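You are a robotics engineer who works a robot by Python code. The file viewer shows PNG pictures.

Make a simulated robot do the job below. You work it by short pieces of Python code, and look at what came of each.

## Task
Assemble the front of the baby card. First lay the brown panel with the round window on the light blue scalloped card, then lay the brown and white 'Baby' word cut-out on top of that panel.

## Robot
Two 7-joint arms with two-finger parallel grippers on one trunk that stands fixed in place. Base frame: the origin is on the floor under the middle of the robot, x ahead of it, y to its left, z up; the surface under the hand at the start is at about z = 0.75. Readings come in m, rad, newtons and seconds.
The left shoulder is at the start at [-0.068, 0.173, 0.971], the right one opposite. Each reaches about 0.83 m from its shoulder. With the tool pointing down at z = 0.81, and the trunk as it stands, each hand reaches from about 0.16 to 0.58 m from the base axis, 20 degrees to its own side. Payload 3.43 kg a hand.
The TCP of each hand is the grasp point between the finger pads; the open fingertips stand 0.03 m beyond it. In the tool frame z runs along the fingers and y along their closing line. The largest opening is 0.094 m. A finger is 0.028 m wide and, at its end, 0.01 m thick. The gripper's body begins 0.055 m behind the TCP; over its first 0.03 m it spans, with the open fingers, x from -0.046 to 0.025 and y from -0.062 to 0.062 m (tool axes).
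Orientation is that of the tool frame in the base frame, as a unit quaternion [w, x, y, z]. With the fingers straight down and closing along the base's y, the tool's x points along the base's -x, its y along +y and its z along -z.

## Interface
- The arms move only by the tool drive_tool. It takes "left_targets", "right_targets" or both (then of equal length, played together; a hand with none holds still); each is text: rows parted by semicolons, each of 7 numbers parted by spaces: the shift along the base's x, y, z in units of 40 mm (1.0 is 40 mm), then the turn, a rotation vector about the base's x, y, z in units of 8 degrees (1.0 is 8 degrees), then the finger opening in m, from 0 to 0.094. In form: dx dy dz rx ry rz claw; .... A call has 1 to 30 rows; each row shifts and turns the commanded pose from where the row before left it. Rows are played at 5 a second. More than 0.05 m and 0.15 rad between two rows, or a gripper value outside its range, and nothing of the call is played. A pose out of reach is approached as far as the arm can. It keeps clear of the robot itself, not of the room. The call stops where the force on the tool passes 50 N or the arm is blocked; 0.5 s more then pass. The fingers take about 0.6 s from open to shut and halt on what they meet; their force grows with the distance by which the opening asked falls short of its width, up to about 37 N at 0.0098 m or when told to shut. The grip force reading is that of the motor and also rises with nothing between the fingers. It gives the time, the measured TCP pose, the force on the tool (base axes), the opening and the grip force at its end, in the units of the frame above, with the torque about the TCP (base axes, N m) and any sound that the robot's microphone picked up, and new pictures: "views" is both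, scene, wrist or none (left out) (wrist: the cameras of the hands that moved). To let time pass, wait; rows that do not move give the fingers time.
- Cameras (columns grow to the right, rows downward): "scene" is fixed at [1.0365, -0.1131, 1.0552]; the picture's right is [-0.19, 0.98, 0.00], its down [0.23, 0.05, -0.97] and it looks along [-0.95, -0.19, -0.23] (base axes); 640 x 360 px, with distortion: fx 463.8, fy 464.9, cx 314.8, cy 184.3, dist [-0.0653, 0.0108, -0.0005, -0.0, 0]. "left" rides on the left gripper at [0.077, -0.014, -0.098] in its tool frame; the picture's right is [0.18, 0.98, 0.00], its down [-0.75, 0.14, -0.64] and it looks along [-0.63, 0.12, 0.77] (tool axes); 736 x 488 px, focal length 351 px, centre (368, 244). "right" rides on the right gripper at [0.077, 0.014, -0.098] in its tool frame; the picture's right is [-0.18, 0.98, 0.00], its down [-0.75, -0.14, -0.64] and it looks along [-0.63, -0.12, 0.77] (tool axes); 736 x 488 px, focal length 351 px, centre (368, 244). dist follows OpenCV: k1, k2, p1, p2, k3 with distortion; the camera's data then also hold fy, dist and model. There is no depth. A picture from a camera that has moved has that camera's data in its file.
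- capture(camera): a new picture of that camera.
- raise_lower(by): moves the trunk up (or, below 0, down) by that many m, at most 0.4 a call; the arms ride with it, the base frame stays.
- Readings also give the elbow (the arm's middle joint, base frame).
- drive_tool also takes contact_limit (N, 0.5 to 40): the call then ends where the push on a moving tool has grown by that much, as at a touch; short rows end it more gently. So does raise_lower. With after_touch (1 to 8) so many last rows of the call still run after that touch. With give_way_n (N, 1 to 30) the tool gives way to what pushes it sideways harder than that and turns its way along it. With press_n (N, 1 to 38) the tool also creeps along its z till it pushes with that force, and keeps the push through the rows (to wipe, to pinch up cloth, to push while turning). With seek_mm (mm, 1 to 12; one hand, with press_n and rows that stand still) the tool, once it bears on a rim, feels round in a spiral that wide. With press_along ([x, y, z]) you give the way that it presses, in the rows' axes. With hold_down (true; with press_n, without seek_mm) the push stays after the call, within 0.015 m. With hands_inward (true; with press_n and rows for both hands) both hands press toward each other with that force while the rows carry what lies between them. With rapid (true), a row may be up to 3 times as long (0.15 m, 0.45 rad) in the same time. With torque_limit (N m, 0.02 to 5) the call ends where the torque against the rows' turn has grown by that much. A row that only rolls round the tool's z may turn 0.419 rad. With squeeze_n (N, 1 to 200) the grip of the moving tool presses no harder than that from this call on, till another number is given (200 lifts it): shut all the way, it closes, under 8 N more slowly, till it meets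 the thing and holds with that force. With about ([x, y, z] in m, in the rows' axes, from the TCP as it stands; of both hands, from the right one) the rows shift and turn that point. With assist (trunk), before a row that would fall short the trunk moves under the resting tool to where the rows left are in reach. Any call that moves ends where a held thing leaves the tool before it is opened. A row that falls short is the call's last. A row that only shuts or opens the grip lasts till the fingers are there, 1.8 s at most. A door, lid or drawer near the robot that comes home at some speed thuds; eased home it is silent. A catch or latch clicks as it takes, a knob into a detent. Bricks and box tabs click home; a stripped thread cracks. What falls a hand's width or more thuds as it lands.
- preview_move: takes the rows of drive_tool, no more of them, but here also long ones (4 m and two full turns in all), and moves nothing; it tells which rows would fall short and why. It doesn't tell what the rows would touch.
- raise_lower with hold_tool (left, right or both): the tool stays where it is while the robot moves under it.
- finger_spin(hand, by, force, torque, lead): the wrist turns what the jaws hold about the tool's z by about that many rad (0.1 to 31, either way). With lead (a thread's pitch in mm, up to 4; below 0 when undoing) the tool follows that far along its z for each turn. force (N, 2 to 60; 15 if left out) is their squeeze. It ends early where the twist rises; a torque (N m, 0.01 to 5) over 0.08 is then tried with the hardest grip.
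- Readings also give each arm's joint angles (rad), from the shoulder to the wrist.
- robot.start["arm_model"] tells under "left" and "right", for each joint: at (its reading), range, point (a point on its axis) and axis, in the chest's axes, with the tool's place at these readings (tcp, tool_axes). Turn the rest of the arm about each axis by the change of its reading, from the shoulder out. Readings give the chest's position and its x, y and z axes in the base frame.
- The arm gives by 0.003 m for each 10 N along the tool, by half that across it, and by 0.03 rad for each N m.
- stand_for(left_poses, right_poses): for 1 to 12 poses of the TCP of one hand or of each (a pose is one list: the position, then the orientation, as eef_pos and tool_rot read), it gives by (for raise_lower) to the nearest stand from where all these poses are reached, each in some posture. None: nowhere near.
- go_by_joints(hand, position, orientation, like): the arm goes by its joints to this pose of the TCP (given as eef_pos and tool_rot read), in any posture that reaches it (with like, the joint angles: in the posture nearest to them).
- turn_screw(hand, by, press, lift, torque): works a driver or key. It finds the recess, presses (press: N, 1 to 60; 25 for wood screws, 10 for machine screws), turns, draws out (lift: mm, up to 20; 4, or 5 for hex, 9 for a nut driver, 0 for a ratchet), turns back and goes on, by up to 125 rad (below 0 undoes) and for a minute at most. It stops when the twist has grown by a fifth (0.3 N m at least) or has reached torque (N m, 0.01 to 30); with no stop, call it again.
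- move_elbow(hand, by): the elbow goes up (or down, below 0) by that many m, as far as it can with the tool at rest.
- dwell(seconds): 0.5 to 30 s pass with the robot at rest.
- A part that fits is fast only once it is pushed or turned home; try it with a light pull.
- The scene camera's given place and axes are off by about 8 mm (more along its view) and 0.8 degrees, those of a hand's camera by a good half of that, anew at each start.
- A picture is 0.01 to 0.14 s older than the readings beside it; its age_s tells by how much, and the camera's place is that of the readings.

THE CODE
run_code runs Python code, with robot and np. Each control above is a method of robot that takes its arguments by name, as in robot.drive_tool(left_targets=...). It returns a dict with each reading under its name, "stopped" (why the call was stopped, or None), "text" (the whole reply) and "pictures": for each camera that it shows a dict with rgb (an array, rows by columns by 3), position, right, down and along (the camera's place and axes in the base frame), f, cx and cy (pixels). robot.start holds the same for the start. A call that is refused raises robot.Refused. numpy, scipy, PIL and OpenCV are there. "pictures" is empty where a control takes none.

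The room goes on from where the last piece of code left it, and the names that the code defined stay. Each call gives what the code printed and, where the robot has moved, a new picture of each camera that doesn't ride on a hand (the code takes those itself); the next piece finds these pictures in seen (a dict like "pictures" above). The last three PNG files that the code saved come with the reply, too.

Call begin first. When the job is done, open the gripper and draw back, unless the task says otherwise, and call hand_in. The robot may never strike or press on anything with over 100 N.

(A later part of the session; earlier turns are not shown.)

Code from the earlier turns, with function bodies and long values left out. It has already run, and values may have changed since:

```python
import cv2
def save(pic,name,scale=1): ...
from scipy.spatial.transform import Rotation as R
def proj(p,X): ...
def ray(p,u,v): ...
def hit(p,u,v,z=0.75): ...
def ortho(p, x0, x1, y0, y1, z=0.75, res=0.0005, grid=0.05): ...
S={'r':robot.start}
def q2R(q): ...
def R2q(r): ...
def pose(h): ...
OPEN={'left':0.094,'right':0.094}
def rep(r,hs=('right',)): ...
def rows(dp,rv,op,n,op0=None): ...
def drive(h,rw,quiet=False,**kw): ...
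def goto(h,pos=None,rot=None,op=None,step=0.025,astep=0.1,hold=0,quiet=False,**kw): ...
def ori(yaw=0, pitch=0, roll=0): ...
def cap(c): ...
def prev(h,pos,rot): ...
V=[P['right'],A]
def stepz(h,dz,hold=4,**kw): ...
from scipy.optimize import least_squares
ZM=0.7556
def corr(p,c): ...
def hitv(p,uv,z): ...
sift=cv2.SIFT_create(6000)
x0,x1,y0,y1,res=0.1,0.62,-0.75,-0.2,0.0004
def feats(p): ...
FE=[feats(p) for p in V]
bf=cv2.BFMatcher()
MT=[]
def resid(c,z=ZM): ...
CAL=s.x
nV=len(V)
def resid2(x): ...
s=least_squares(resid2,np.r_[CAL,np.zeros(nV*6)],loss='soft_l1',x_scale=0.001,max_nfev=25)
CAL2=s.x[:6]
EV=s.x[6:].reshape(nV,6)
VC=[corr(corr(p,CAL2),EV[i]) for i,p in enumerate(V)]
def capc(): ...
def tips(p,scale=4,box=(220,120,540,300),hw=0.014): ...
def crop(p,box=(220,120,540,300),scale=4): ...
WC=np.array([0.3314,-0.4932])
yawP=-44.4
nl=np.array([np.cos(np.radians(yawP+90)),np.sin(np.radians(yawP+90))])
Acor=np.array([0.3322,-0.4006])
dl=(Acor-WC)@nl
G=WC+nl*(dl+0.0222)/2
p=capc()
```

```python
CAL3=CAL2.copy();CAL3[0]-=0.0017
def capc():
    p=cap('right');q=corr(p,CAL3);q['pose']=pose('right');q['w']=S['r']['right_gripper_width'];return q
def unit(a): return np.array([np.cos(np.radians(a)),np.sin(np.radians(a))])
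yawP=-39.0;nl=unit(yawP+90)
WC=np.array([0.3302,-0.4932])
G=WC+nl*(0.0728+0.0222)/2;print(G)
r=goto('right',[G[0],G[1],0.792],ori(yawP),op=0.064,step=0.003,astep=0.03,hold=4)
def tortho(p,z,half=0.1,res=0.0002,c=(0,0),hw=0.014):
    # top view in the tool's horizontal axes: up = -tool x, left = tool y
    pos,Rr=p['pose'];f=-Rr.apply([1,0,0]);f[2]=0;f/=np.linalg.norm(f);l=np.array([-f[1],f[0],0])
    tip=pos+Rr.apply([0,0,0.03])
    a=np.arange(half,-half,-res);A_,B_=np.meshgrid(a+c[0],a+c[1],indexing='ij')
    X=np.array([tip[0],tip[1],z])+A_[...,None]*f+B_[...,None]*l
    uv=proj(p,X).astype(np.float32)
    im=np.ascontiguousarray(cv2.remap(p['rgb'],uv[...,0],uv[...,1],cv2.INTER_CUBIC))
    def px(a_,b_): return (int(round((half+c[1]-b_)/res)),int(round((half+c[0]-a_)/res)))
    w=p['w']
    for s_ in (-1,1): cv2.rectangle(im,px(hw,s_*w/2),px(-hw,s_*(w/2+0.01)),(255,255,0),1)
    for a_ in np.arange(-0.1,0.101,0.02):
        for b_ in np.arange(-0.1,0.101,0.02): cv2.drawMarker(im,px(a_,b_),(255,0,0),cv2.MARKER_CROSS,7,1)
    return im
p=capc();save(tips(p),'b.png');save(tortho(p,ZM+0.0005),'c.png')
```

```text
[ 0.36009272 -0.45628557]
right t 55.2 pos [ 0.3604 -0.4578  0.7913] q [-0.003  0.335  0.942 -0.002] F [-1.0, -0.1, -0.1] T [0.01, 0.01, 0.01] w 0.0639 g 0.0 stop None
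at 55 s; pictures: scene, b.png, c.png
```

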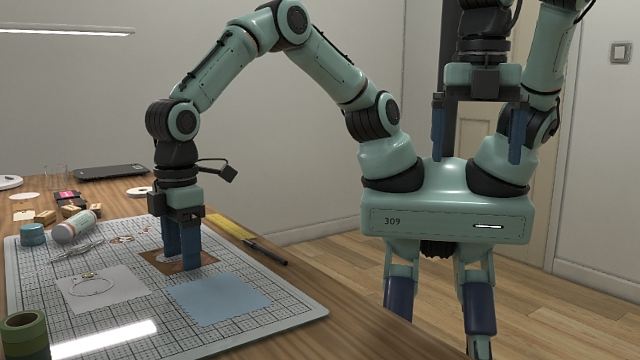

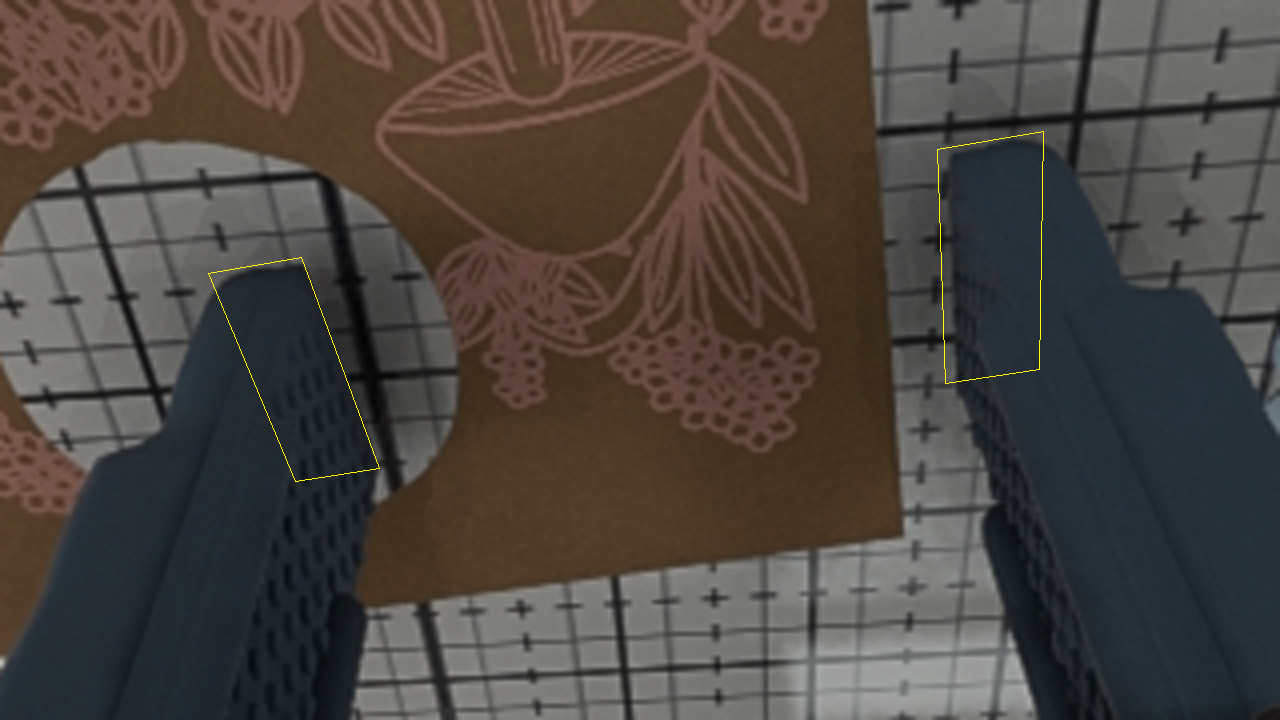

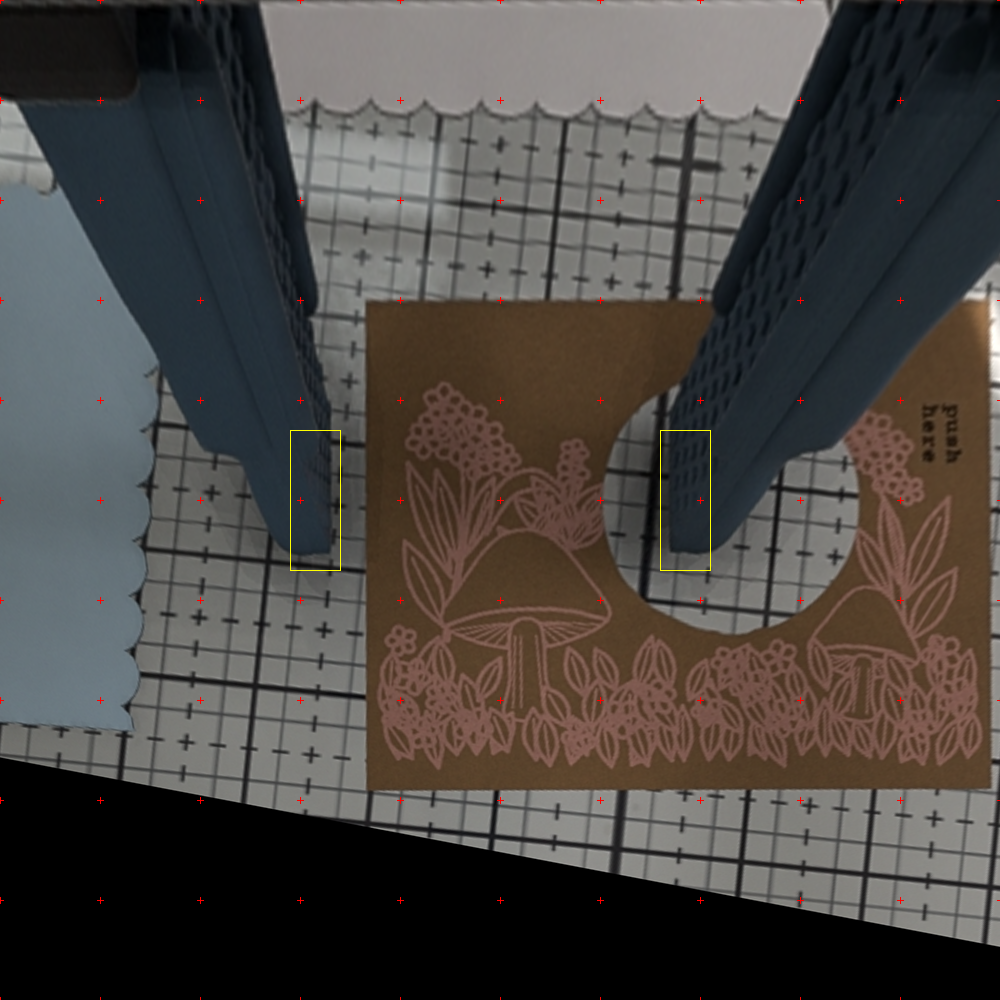

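```python
def rel(h,dp,rv=(0,0,0),n=1,hold=4,op=None,**kw):
    if op is not None: OPEN[h]=op
    return drive(h,rows(dp,rv,OPEN[h],n)+rows([0,0,0],[0,0,0],OPEN[h],hold),**kw)
d=nl*0.001-unit(yawP)*0.0008
r=rel('right',[d[0],d[1],-0.003],n=2)
for i in range(10):
    r=stepz('right',-0.0008,hold=5)
    if r['right_contact_force'][2]>4.5: break
p=capc();save(tips(p),'b.png');save(tortho(p,ZM+0.0005),'c.png')
```

```text
right t 56.5 pos [ 0.3591 -0.454   0.789 ] q [-0.003  0.335  0.942 -0.002] F [0.3, 0.8, -0.2] T [-0.02, -0.01, -0.02] w 0.0639 g 0.1 stop None
right t 57.8 pos [ 0.3606 -0.4548  0.7867] q [-0.003  0.335  0.942 -0.002] F [-0.2, 0.7, 0.0] T [0.0, 0.02, -0.01] w 0.0639 g 0.1 stop None
right t 59.1 pos [ 0.3606 -0.4548  0.7867] q [-0.003  0.335  0.942 -0.002] F [0.2, 0.7, -0.1] T [-0.02, 0.03, 0.03] w 0.0639 g 0.0 stop None
right t 60.4 pos [ 0.3602 -0.4539  0.7866] q [-0.003  0.335  0.942 -0.002] F [0.4, 0.9, -1.0] T [-0.05, 0.0, -0.03] w 0.0639 g 0.0 stop None
right t 61.7 pos [ 0.3596 -0.4549  0.7859] q [-0.001  0.335  0.942  0.   ] F [-0.6, -1.0, 2.3] T [0.03, -0.06, 0.0] w 0.064 g 0.1 stop None
right t 63.0 pos [ 0.3595 -0.4549  0.7858] q [-0.001  0.335  0.942  0.001] F [0.3, -1.0, 2.4] T [0.01, -0.07, -0.02] w 0.064 g 0.0 stop None
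right t 64.3 pos [ 0.3595 -0.4549  0.7858] q [0.    0.335 0.942 0.   ] F [-1.1, 0.4, 4.8] T [0.04, -0.09, 0.02] w 0.064 g 0.0 stop None
at 64 s; pictures: scene, b.png, c.png
```

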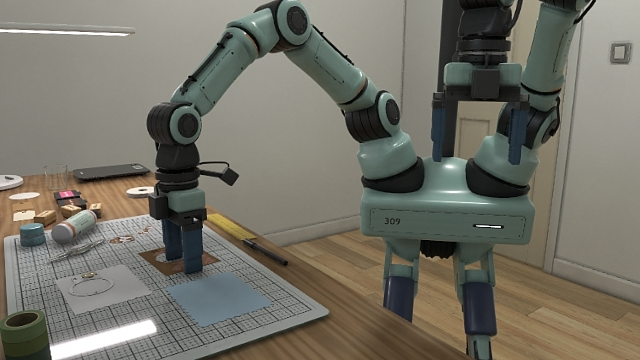

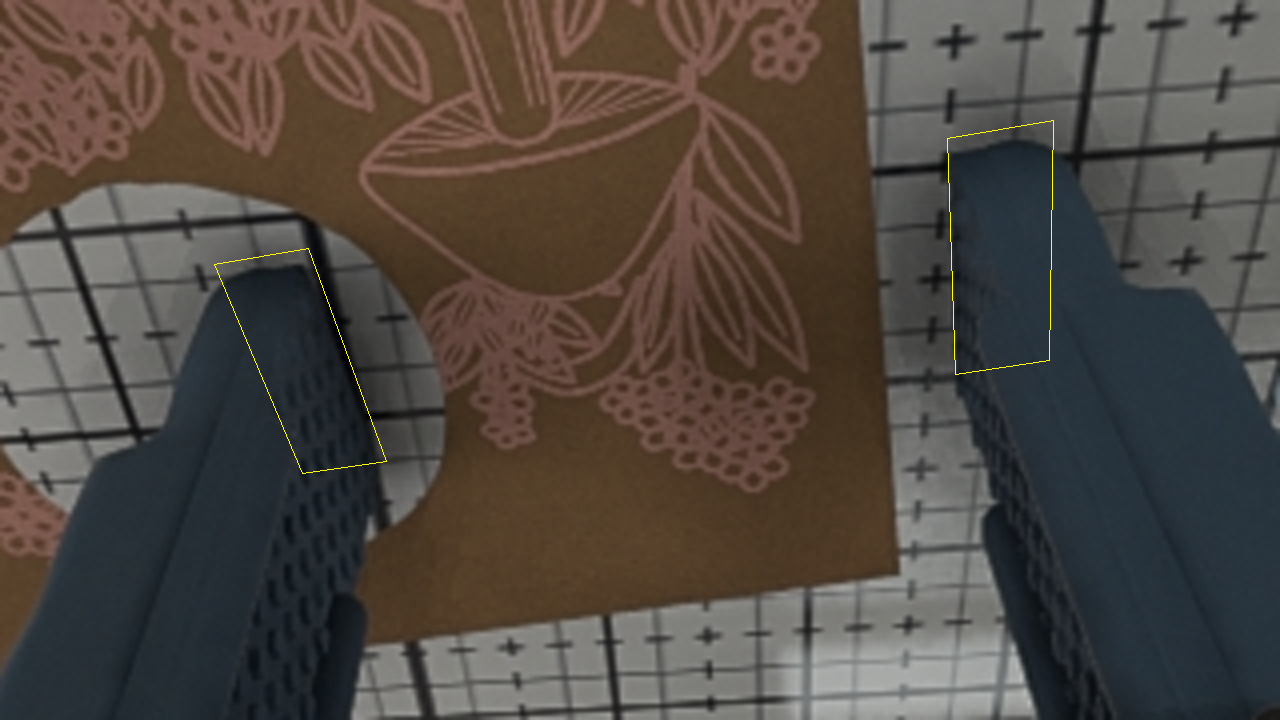

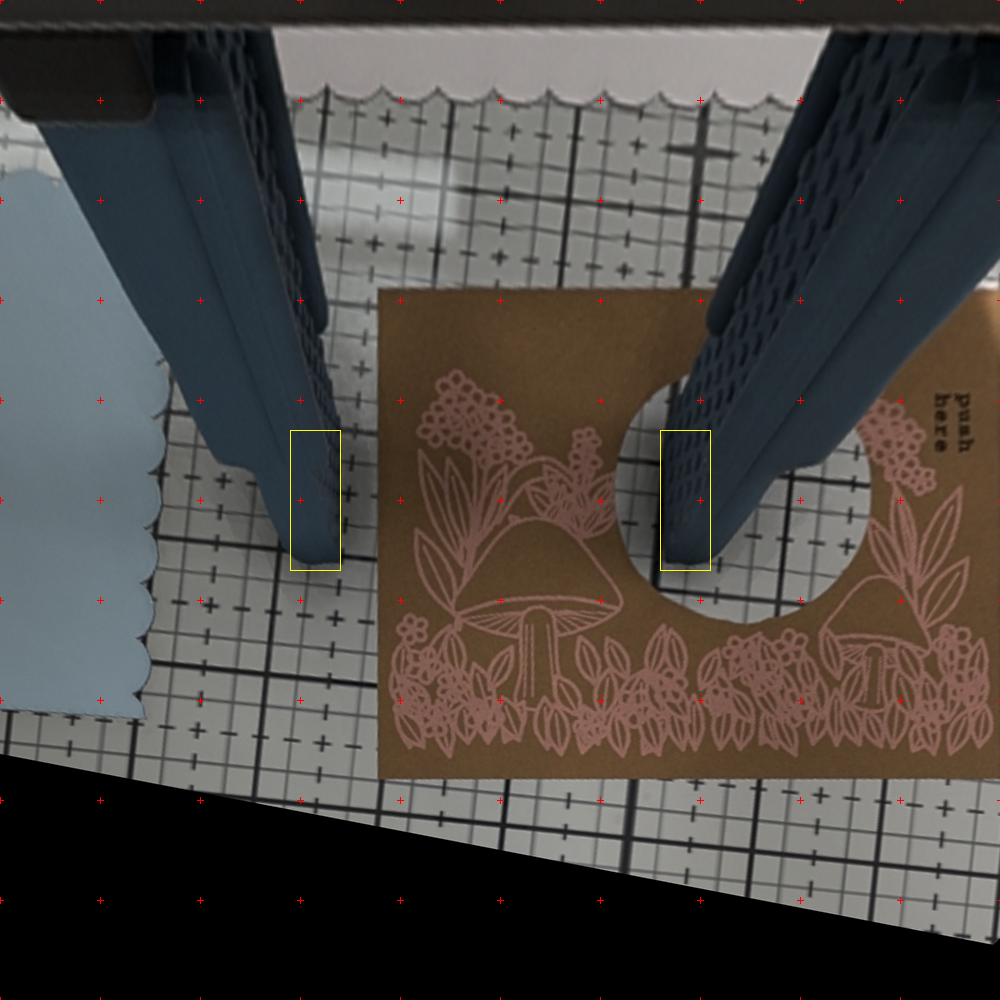

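```python
def cop(r):
    F=np.array(r['right_contact_force']);T=np.array(r['right_torque']);pos,Rr=pose('right')
    Tt=T-np.cross(Rr.apply([0,0,0.03]),F)
    f=-Rr.apply([1,0,0]);l=Rr.apply([0,1,0])
    print('  Fz %.1f  cop fwd %.4f left %.4f'%(F[2],-(Tt@l)/max(F[2],.5),(Tt@f)/max(F[2],.5)))
r=robot.dwell(seconds=2);S['r']=r;rep(r);cop(r)
f=unit(yawP)
r=rel('right',[0,0,-0.0003],[f[0]*0.003,f[1]*0.003,0],hold=8);cop(r)
```

```text
right t 66.3 pos [ 0.3595 -0.4549  0.7858] q [0.    0.335 0.942 0.   ] F [-1.2, -0.4, 4.5] T [0.02, -0.05, -0.02] w 0.064 g 0.1 stop None
  Fz 4.5  cop fwd 0.0103 left 0.0176
right t 68.2 pos [ 0.3595 -0.4549  0.7858] q [0.    0.335 0.942 0.   ] F [-0.9, -0.5, 6.8] T [0.05, -0.09, 0.0] w 0.064 g 0.1 stop None
  Fz 6.8  cop fwd 0.0073 left 0.0183
at 68 s; pictures: scene
```

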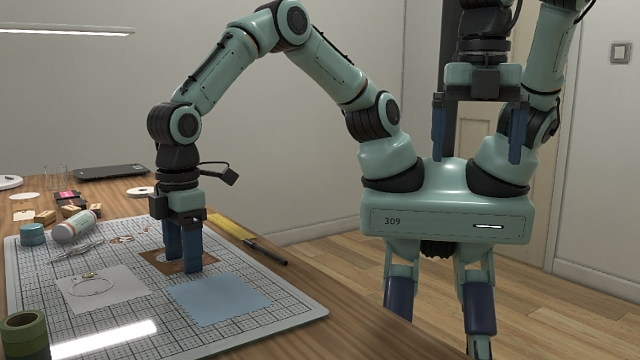

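```python
rw=rows([0,0,0],[0,0,0],0.044,6,op0=0.064)+rows([0,0,0],[0,0,0],0.044,5);OPEN['right']=0.044
r=drive('right',rw,squeeze_n=8);cop(r)
p=capc();save(tips(p),'b.png');save(tortho(p,ZM+0.0005),'c.png')
```

```text
right t 70.6 pos [ 0.3587 -0.455   0.7854] q [0.001 0.334 0.942 0.   ] F [-1.3, -0.1, 5.7] T [0.01, 0.02, 0.02] w 0.045 g 4.1 stop None
  Fz 5.7  cop fwd 0.0011 left 0.0039
at 71 s; pictures: scene, b.png, c.png
```

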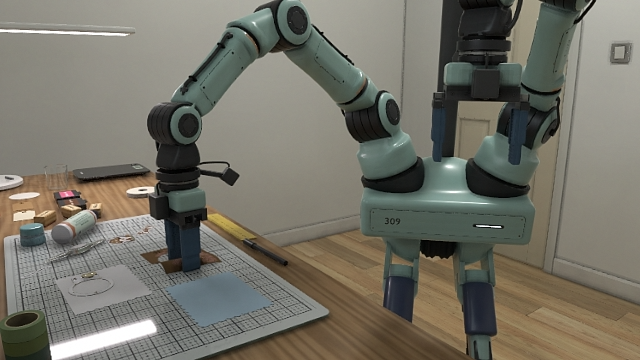

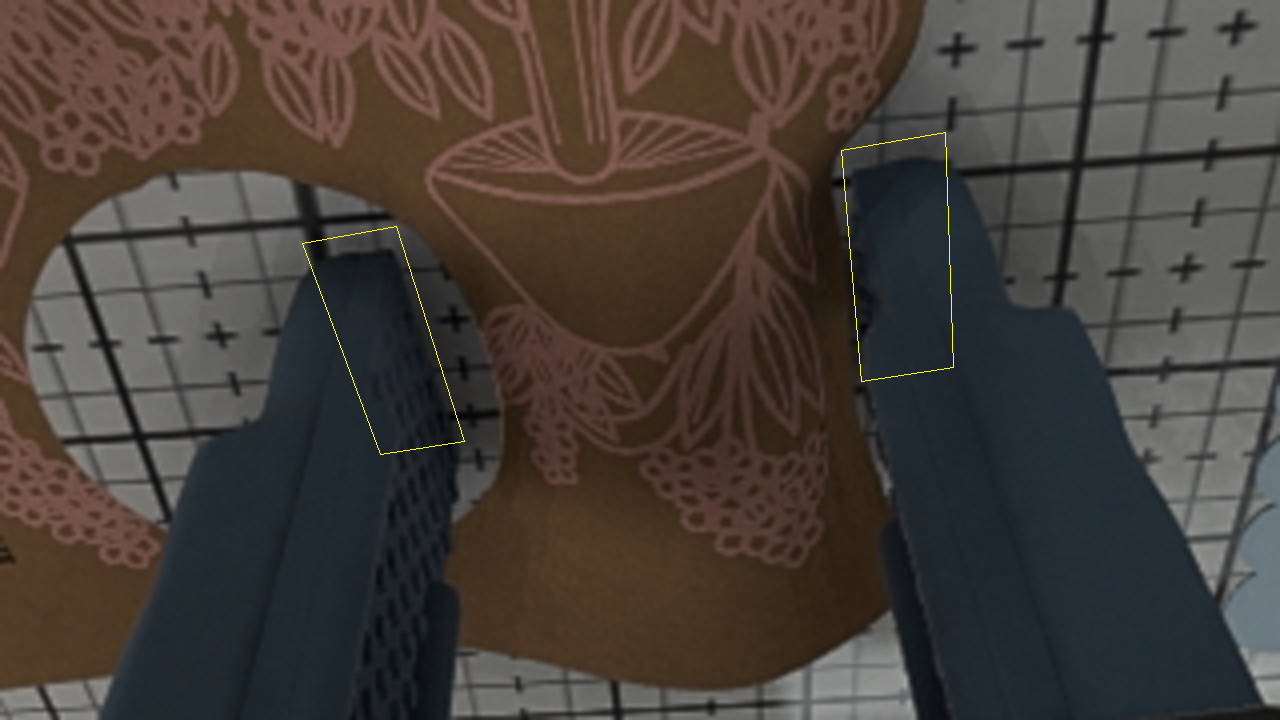

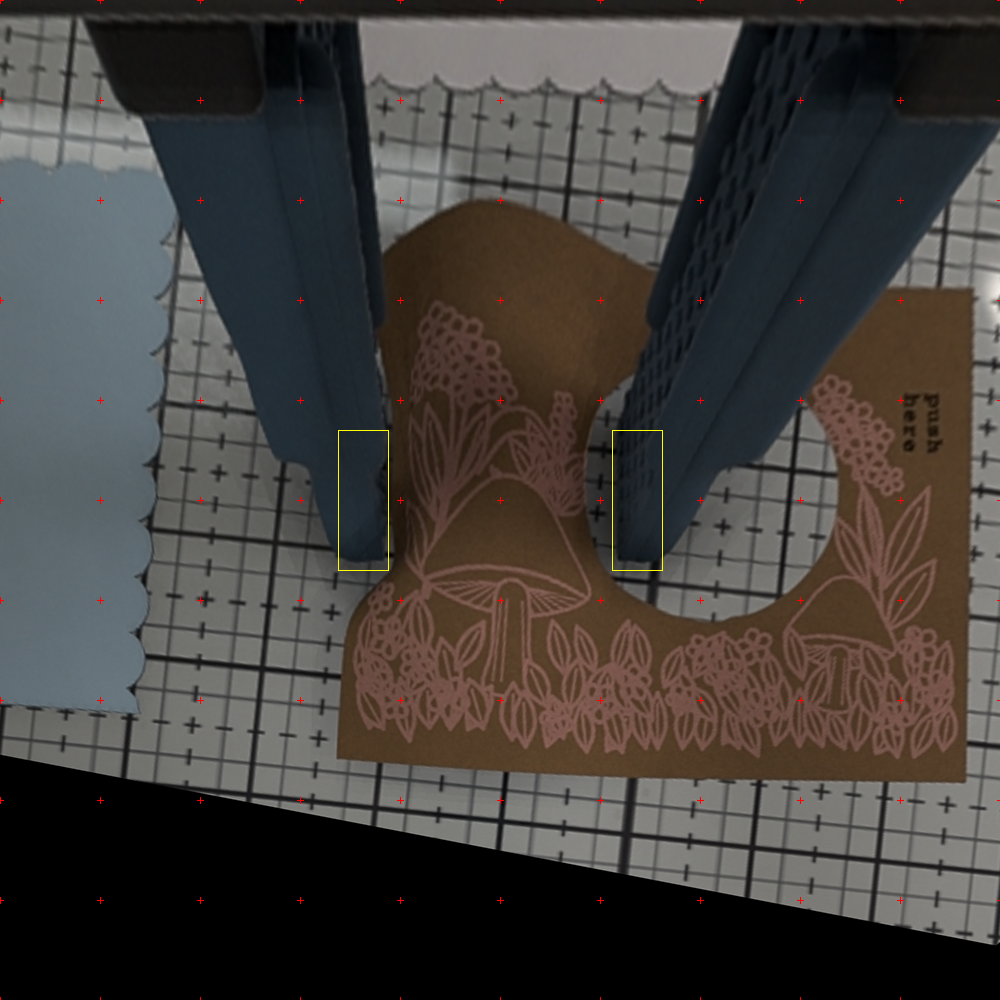

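```python
save(p,'a.png',2)
sc=cap('scene');save(crop(sc,(120,210,260,300),9),'b.png')
```

```text
at 71 s; pictures: a.png, b.png
```

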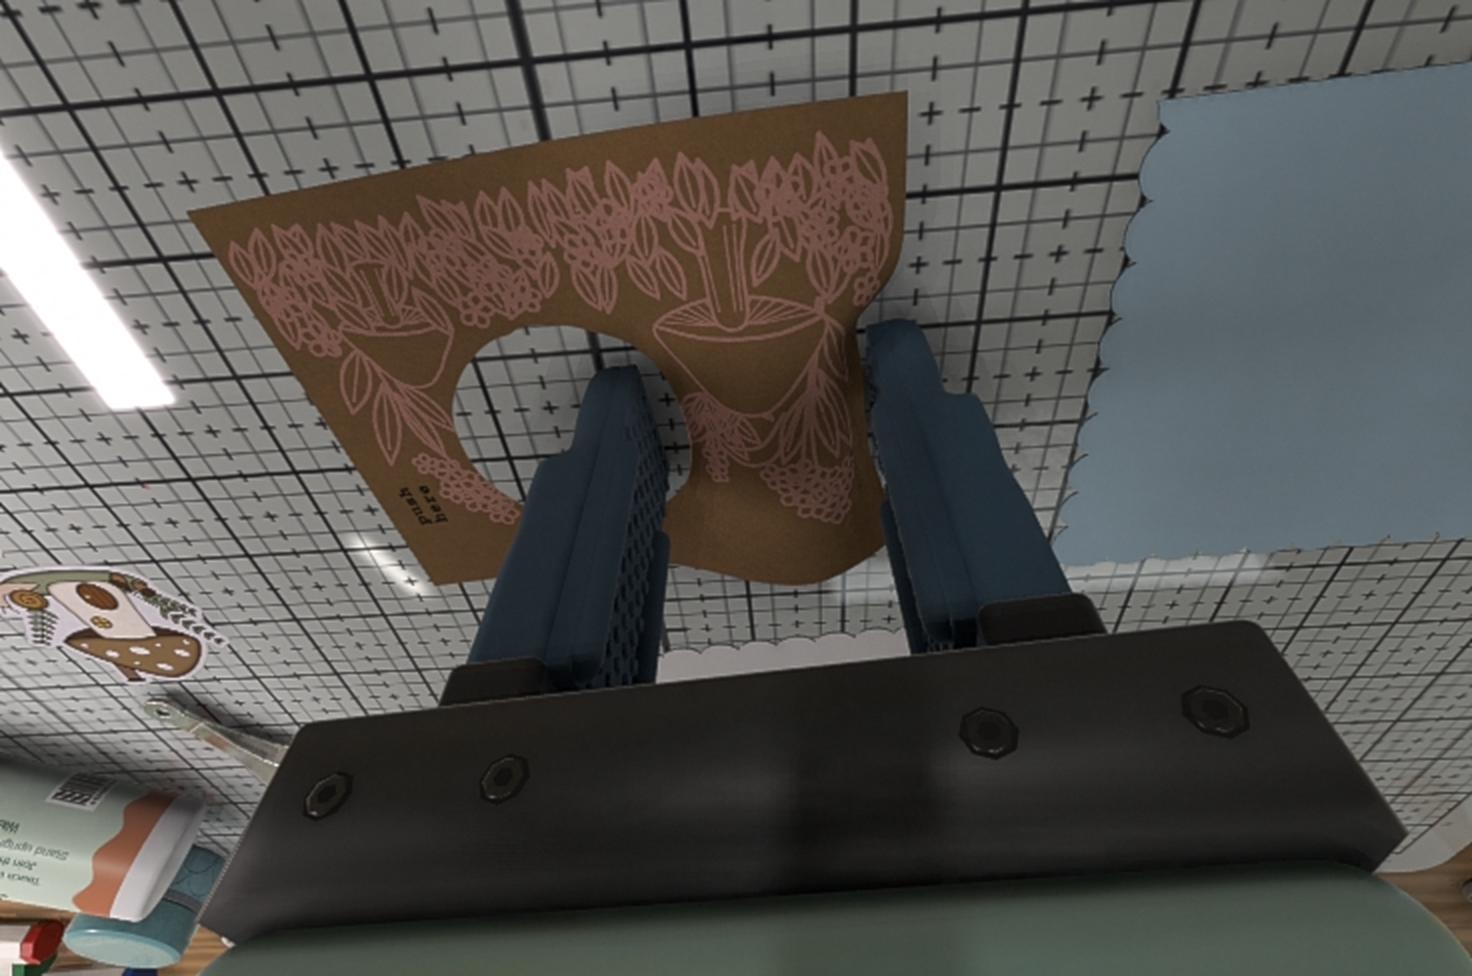

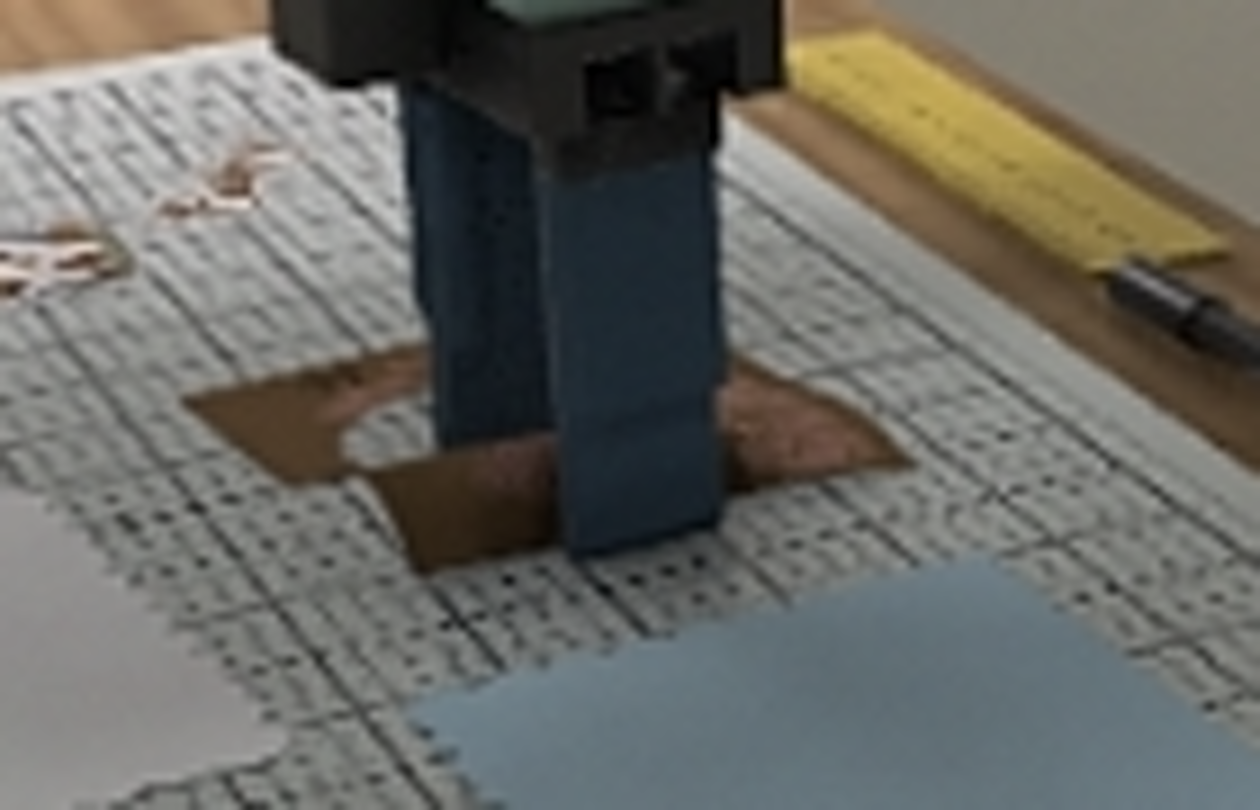

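```python
r=rel('right',[0,0,0.014],n=10,hold=3)
p=capc();save(p,'a.png',2)
sc=cap('scene');save(crop(sc,(120,210,260,300),9),'b.png')
```

```text
right t 73.3 pos [ 0.3603 -0.4551  0.7991] q [0.001 0.334 0.942 0.   ] F [0.4, -0.6, -0.1] T [0.0, 0.01, 0.0] w 0.0445 g 2.3 stop None
at 73 s; pictures: scene, a.png, b.png
```

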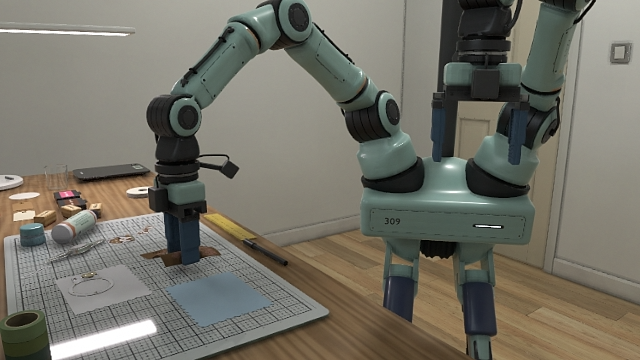

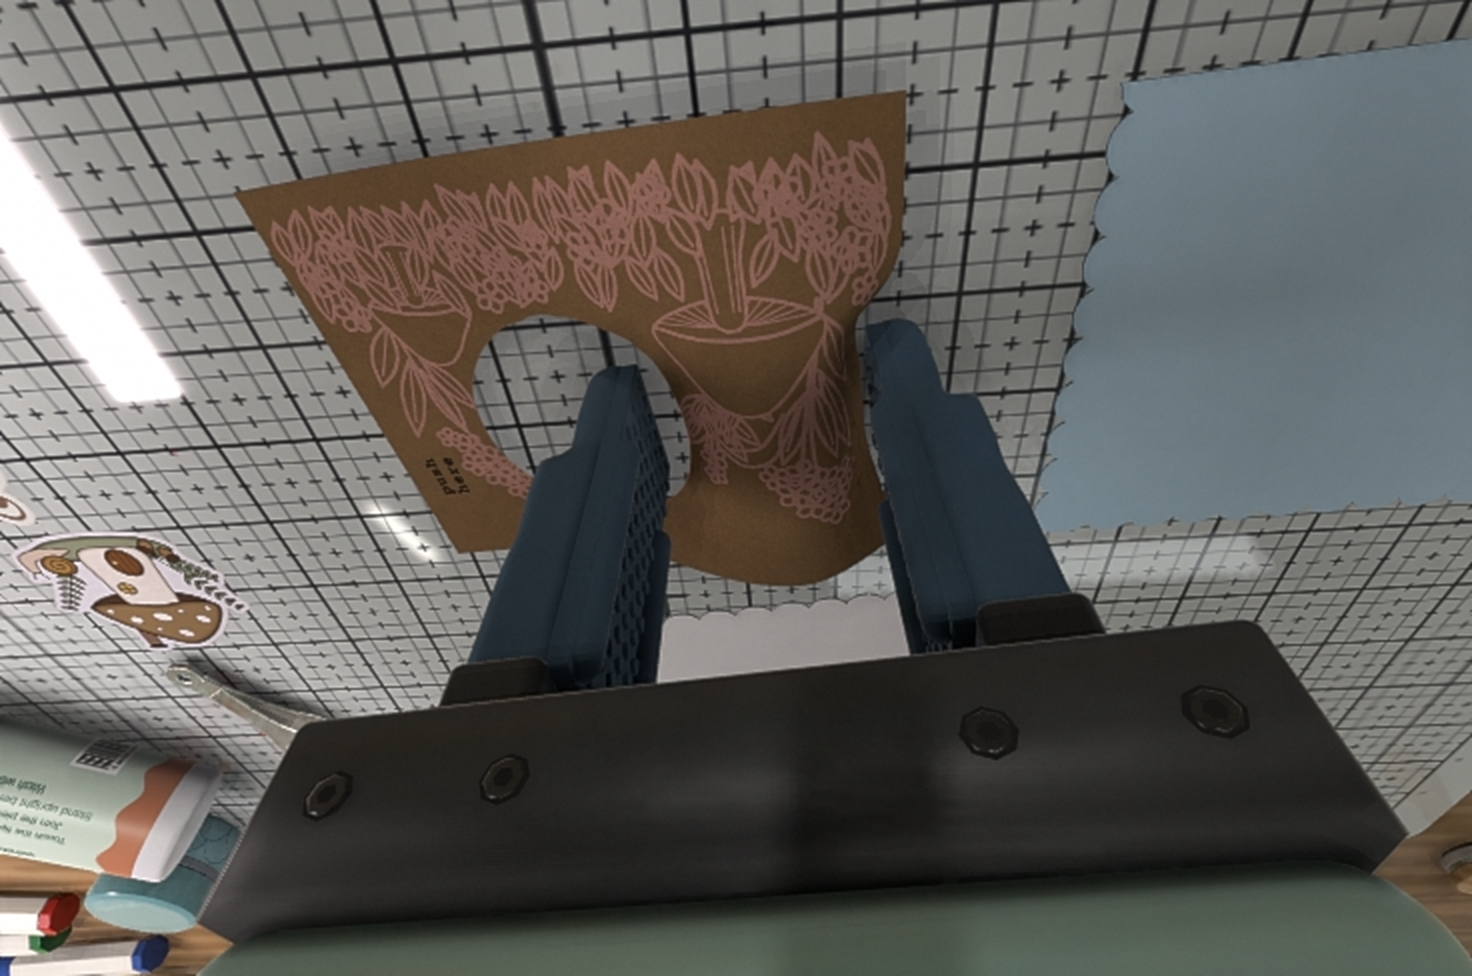

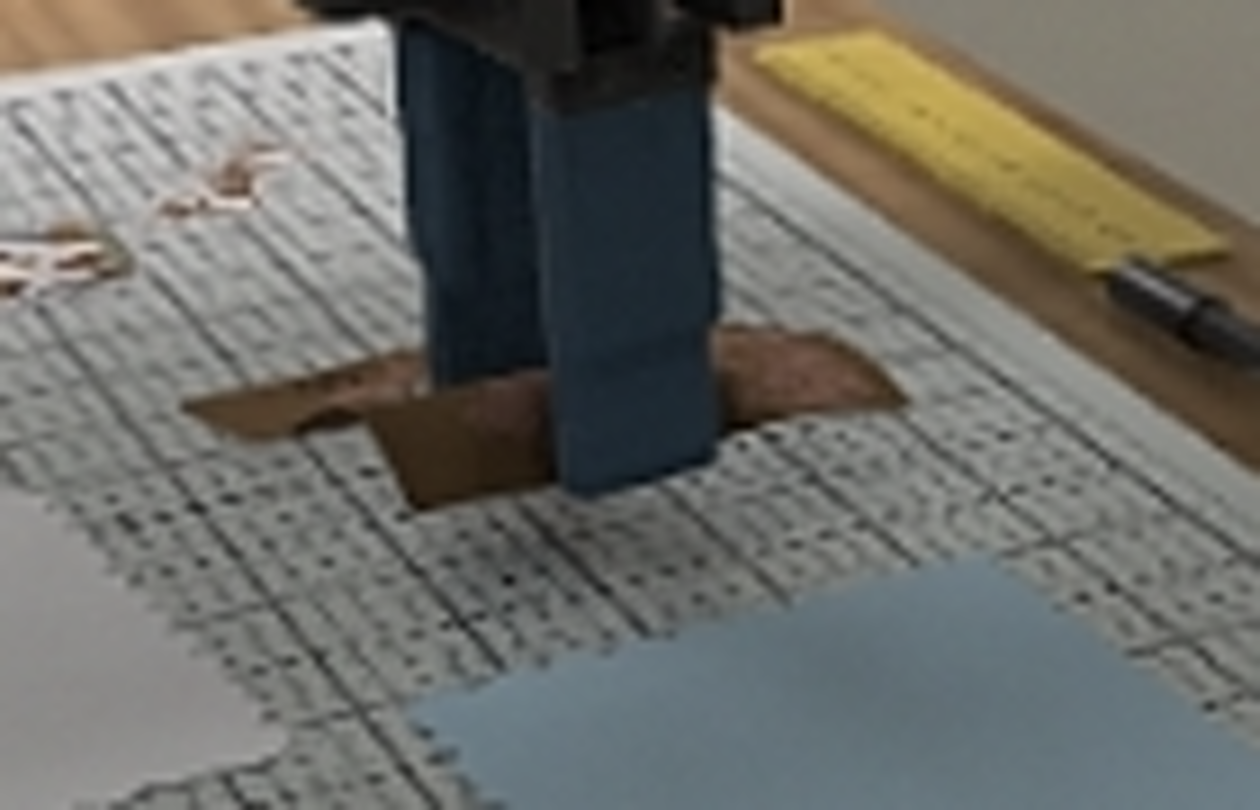

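```python
r=rel('right',[0,0,0.034],n=14,hold=3)
p=capc();save(p,'a.png',2)
sc=cap('scene');save(crop(sc,(120,200,260,290),9),'b.png')
```

```text
right t 76.8 pos [ 0.3614 -0.4544  0.8303] q [0.001 0.334 0.942 0.   ] F [-0.6, 0.5, 0.9] T [0.04, 0.01, 0.03] w 0.0445 g 2.5 stop None
at 77 s; pictures: scene, a.png, b.png
```

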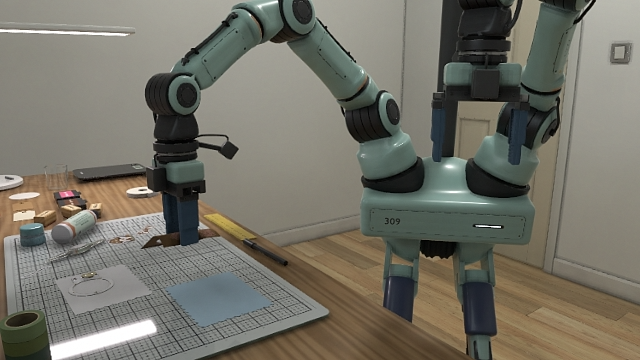

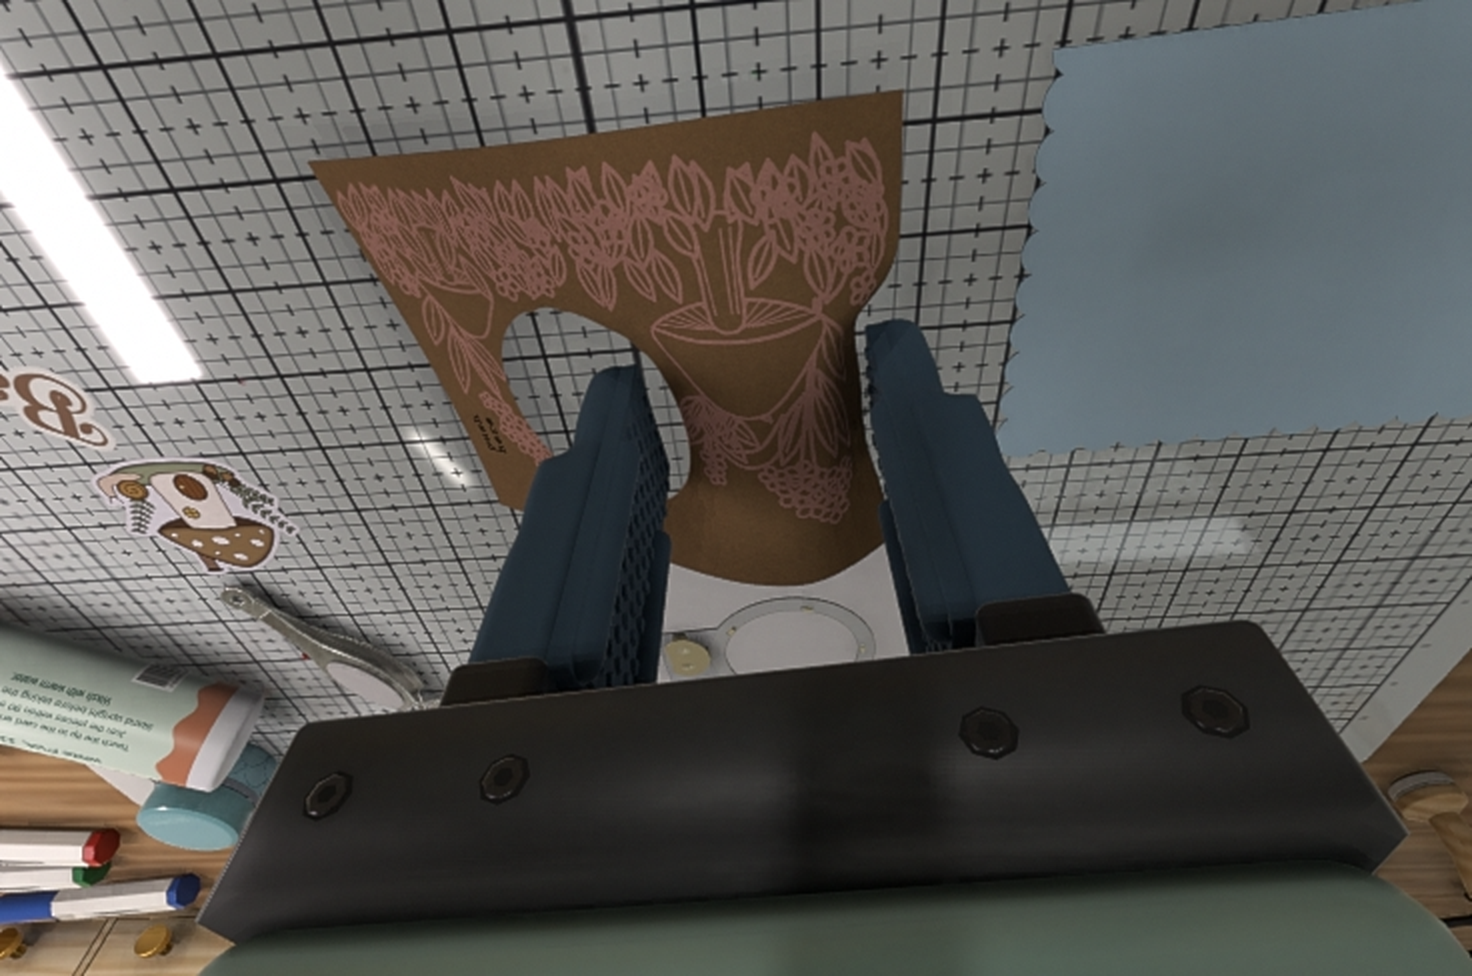

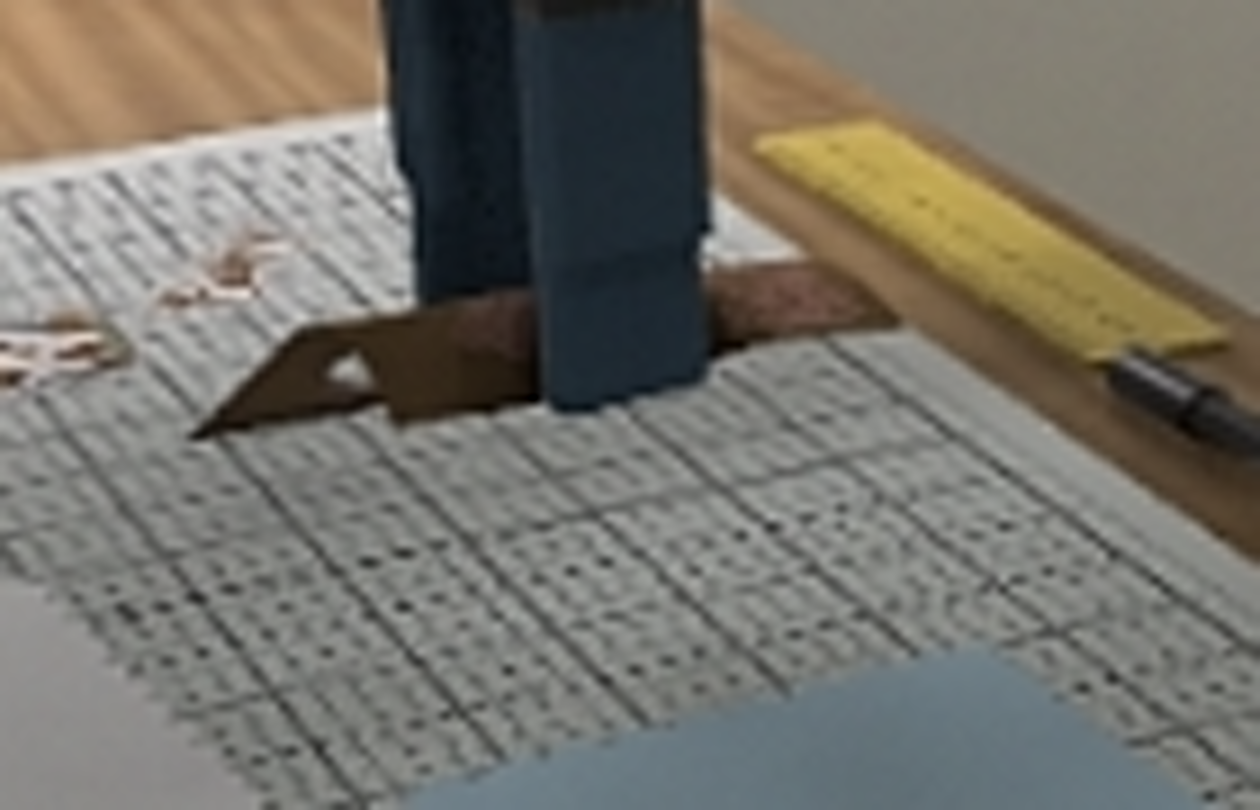

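```python
r=rel('right',[0,0,0.008],n=3,hold=0)
r=goto('right',[0.4844,-0.3399,0.838],ori(-43.2),step=0.007,hold=4)
p=capc();save(p,'a.png',2);save(tortho(p,ZM+0.0005,c=(0,-0.02),half=0.11),'c.png')
sc=cap('scene');save(crop(sc,(150,220,330,340),7),'b.png')
```

```text
right t 77.8 pos [ 0.3603 -0.454   0.8388] q [0.001 0.334 0.942 0.   ] F [0.1, -0.5, 0.5] T [0.0, -0.01, 0.01] w 0.0445 g 2.1 stop None
right t 83.7 pos [ 0.4846 -0.3386  0.8381] q [-0.001  0.369  0.929 -0.001] F [0.0, 0.3, -0.1] T [0.04, -0.03, 0.01] w 0.0445 g 2.2 stop None
at 84 s; pictures: scene, a.png, c.png, b.png
```

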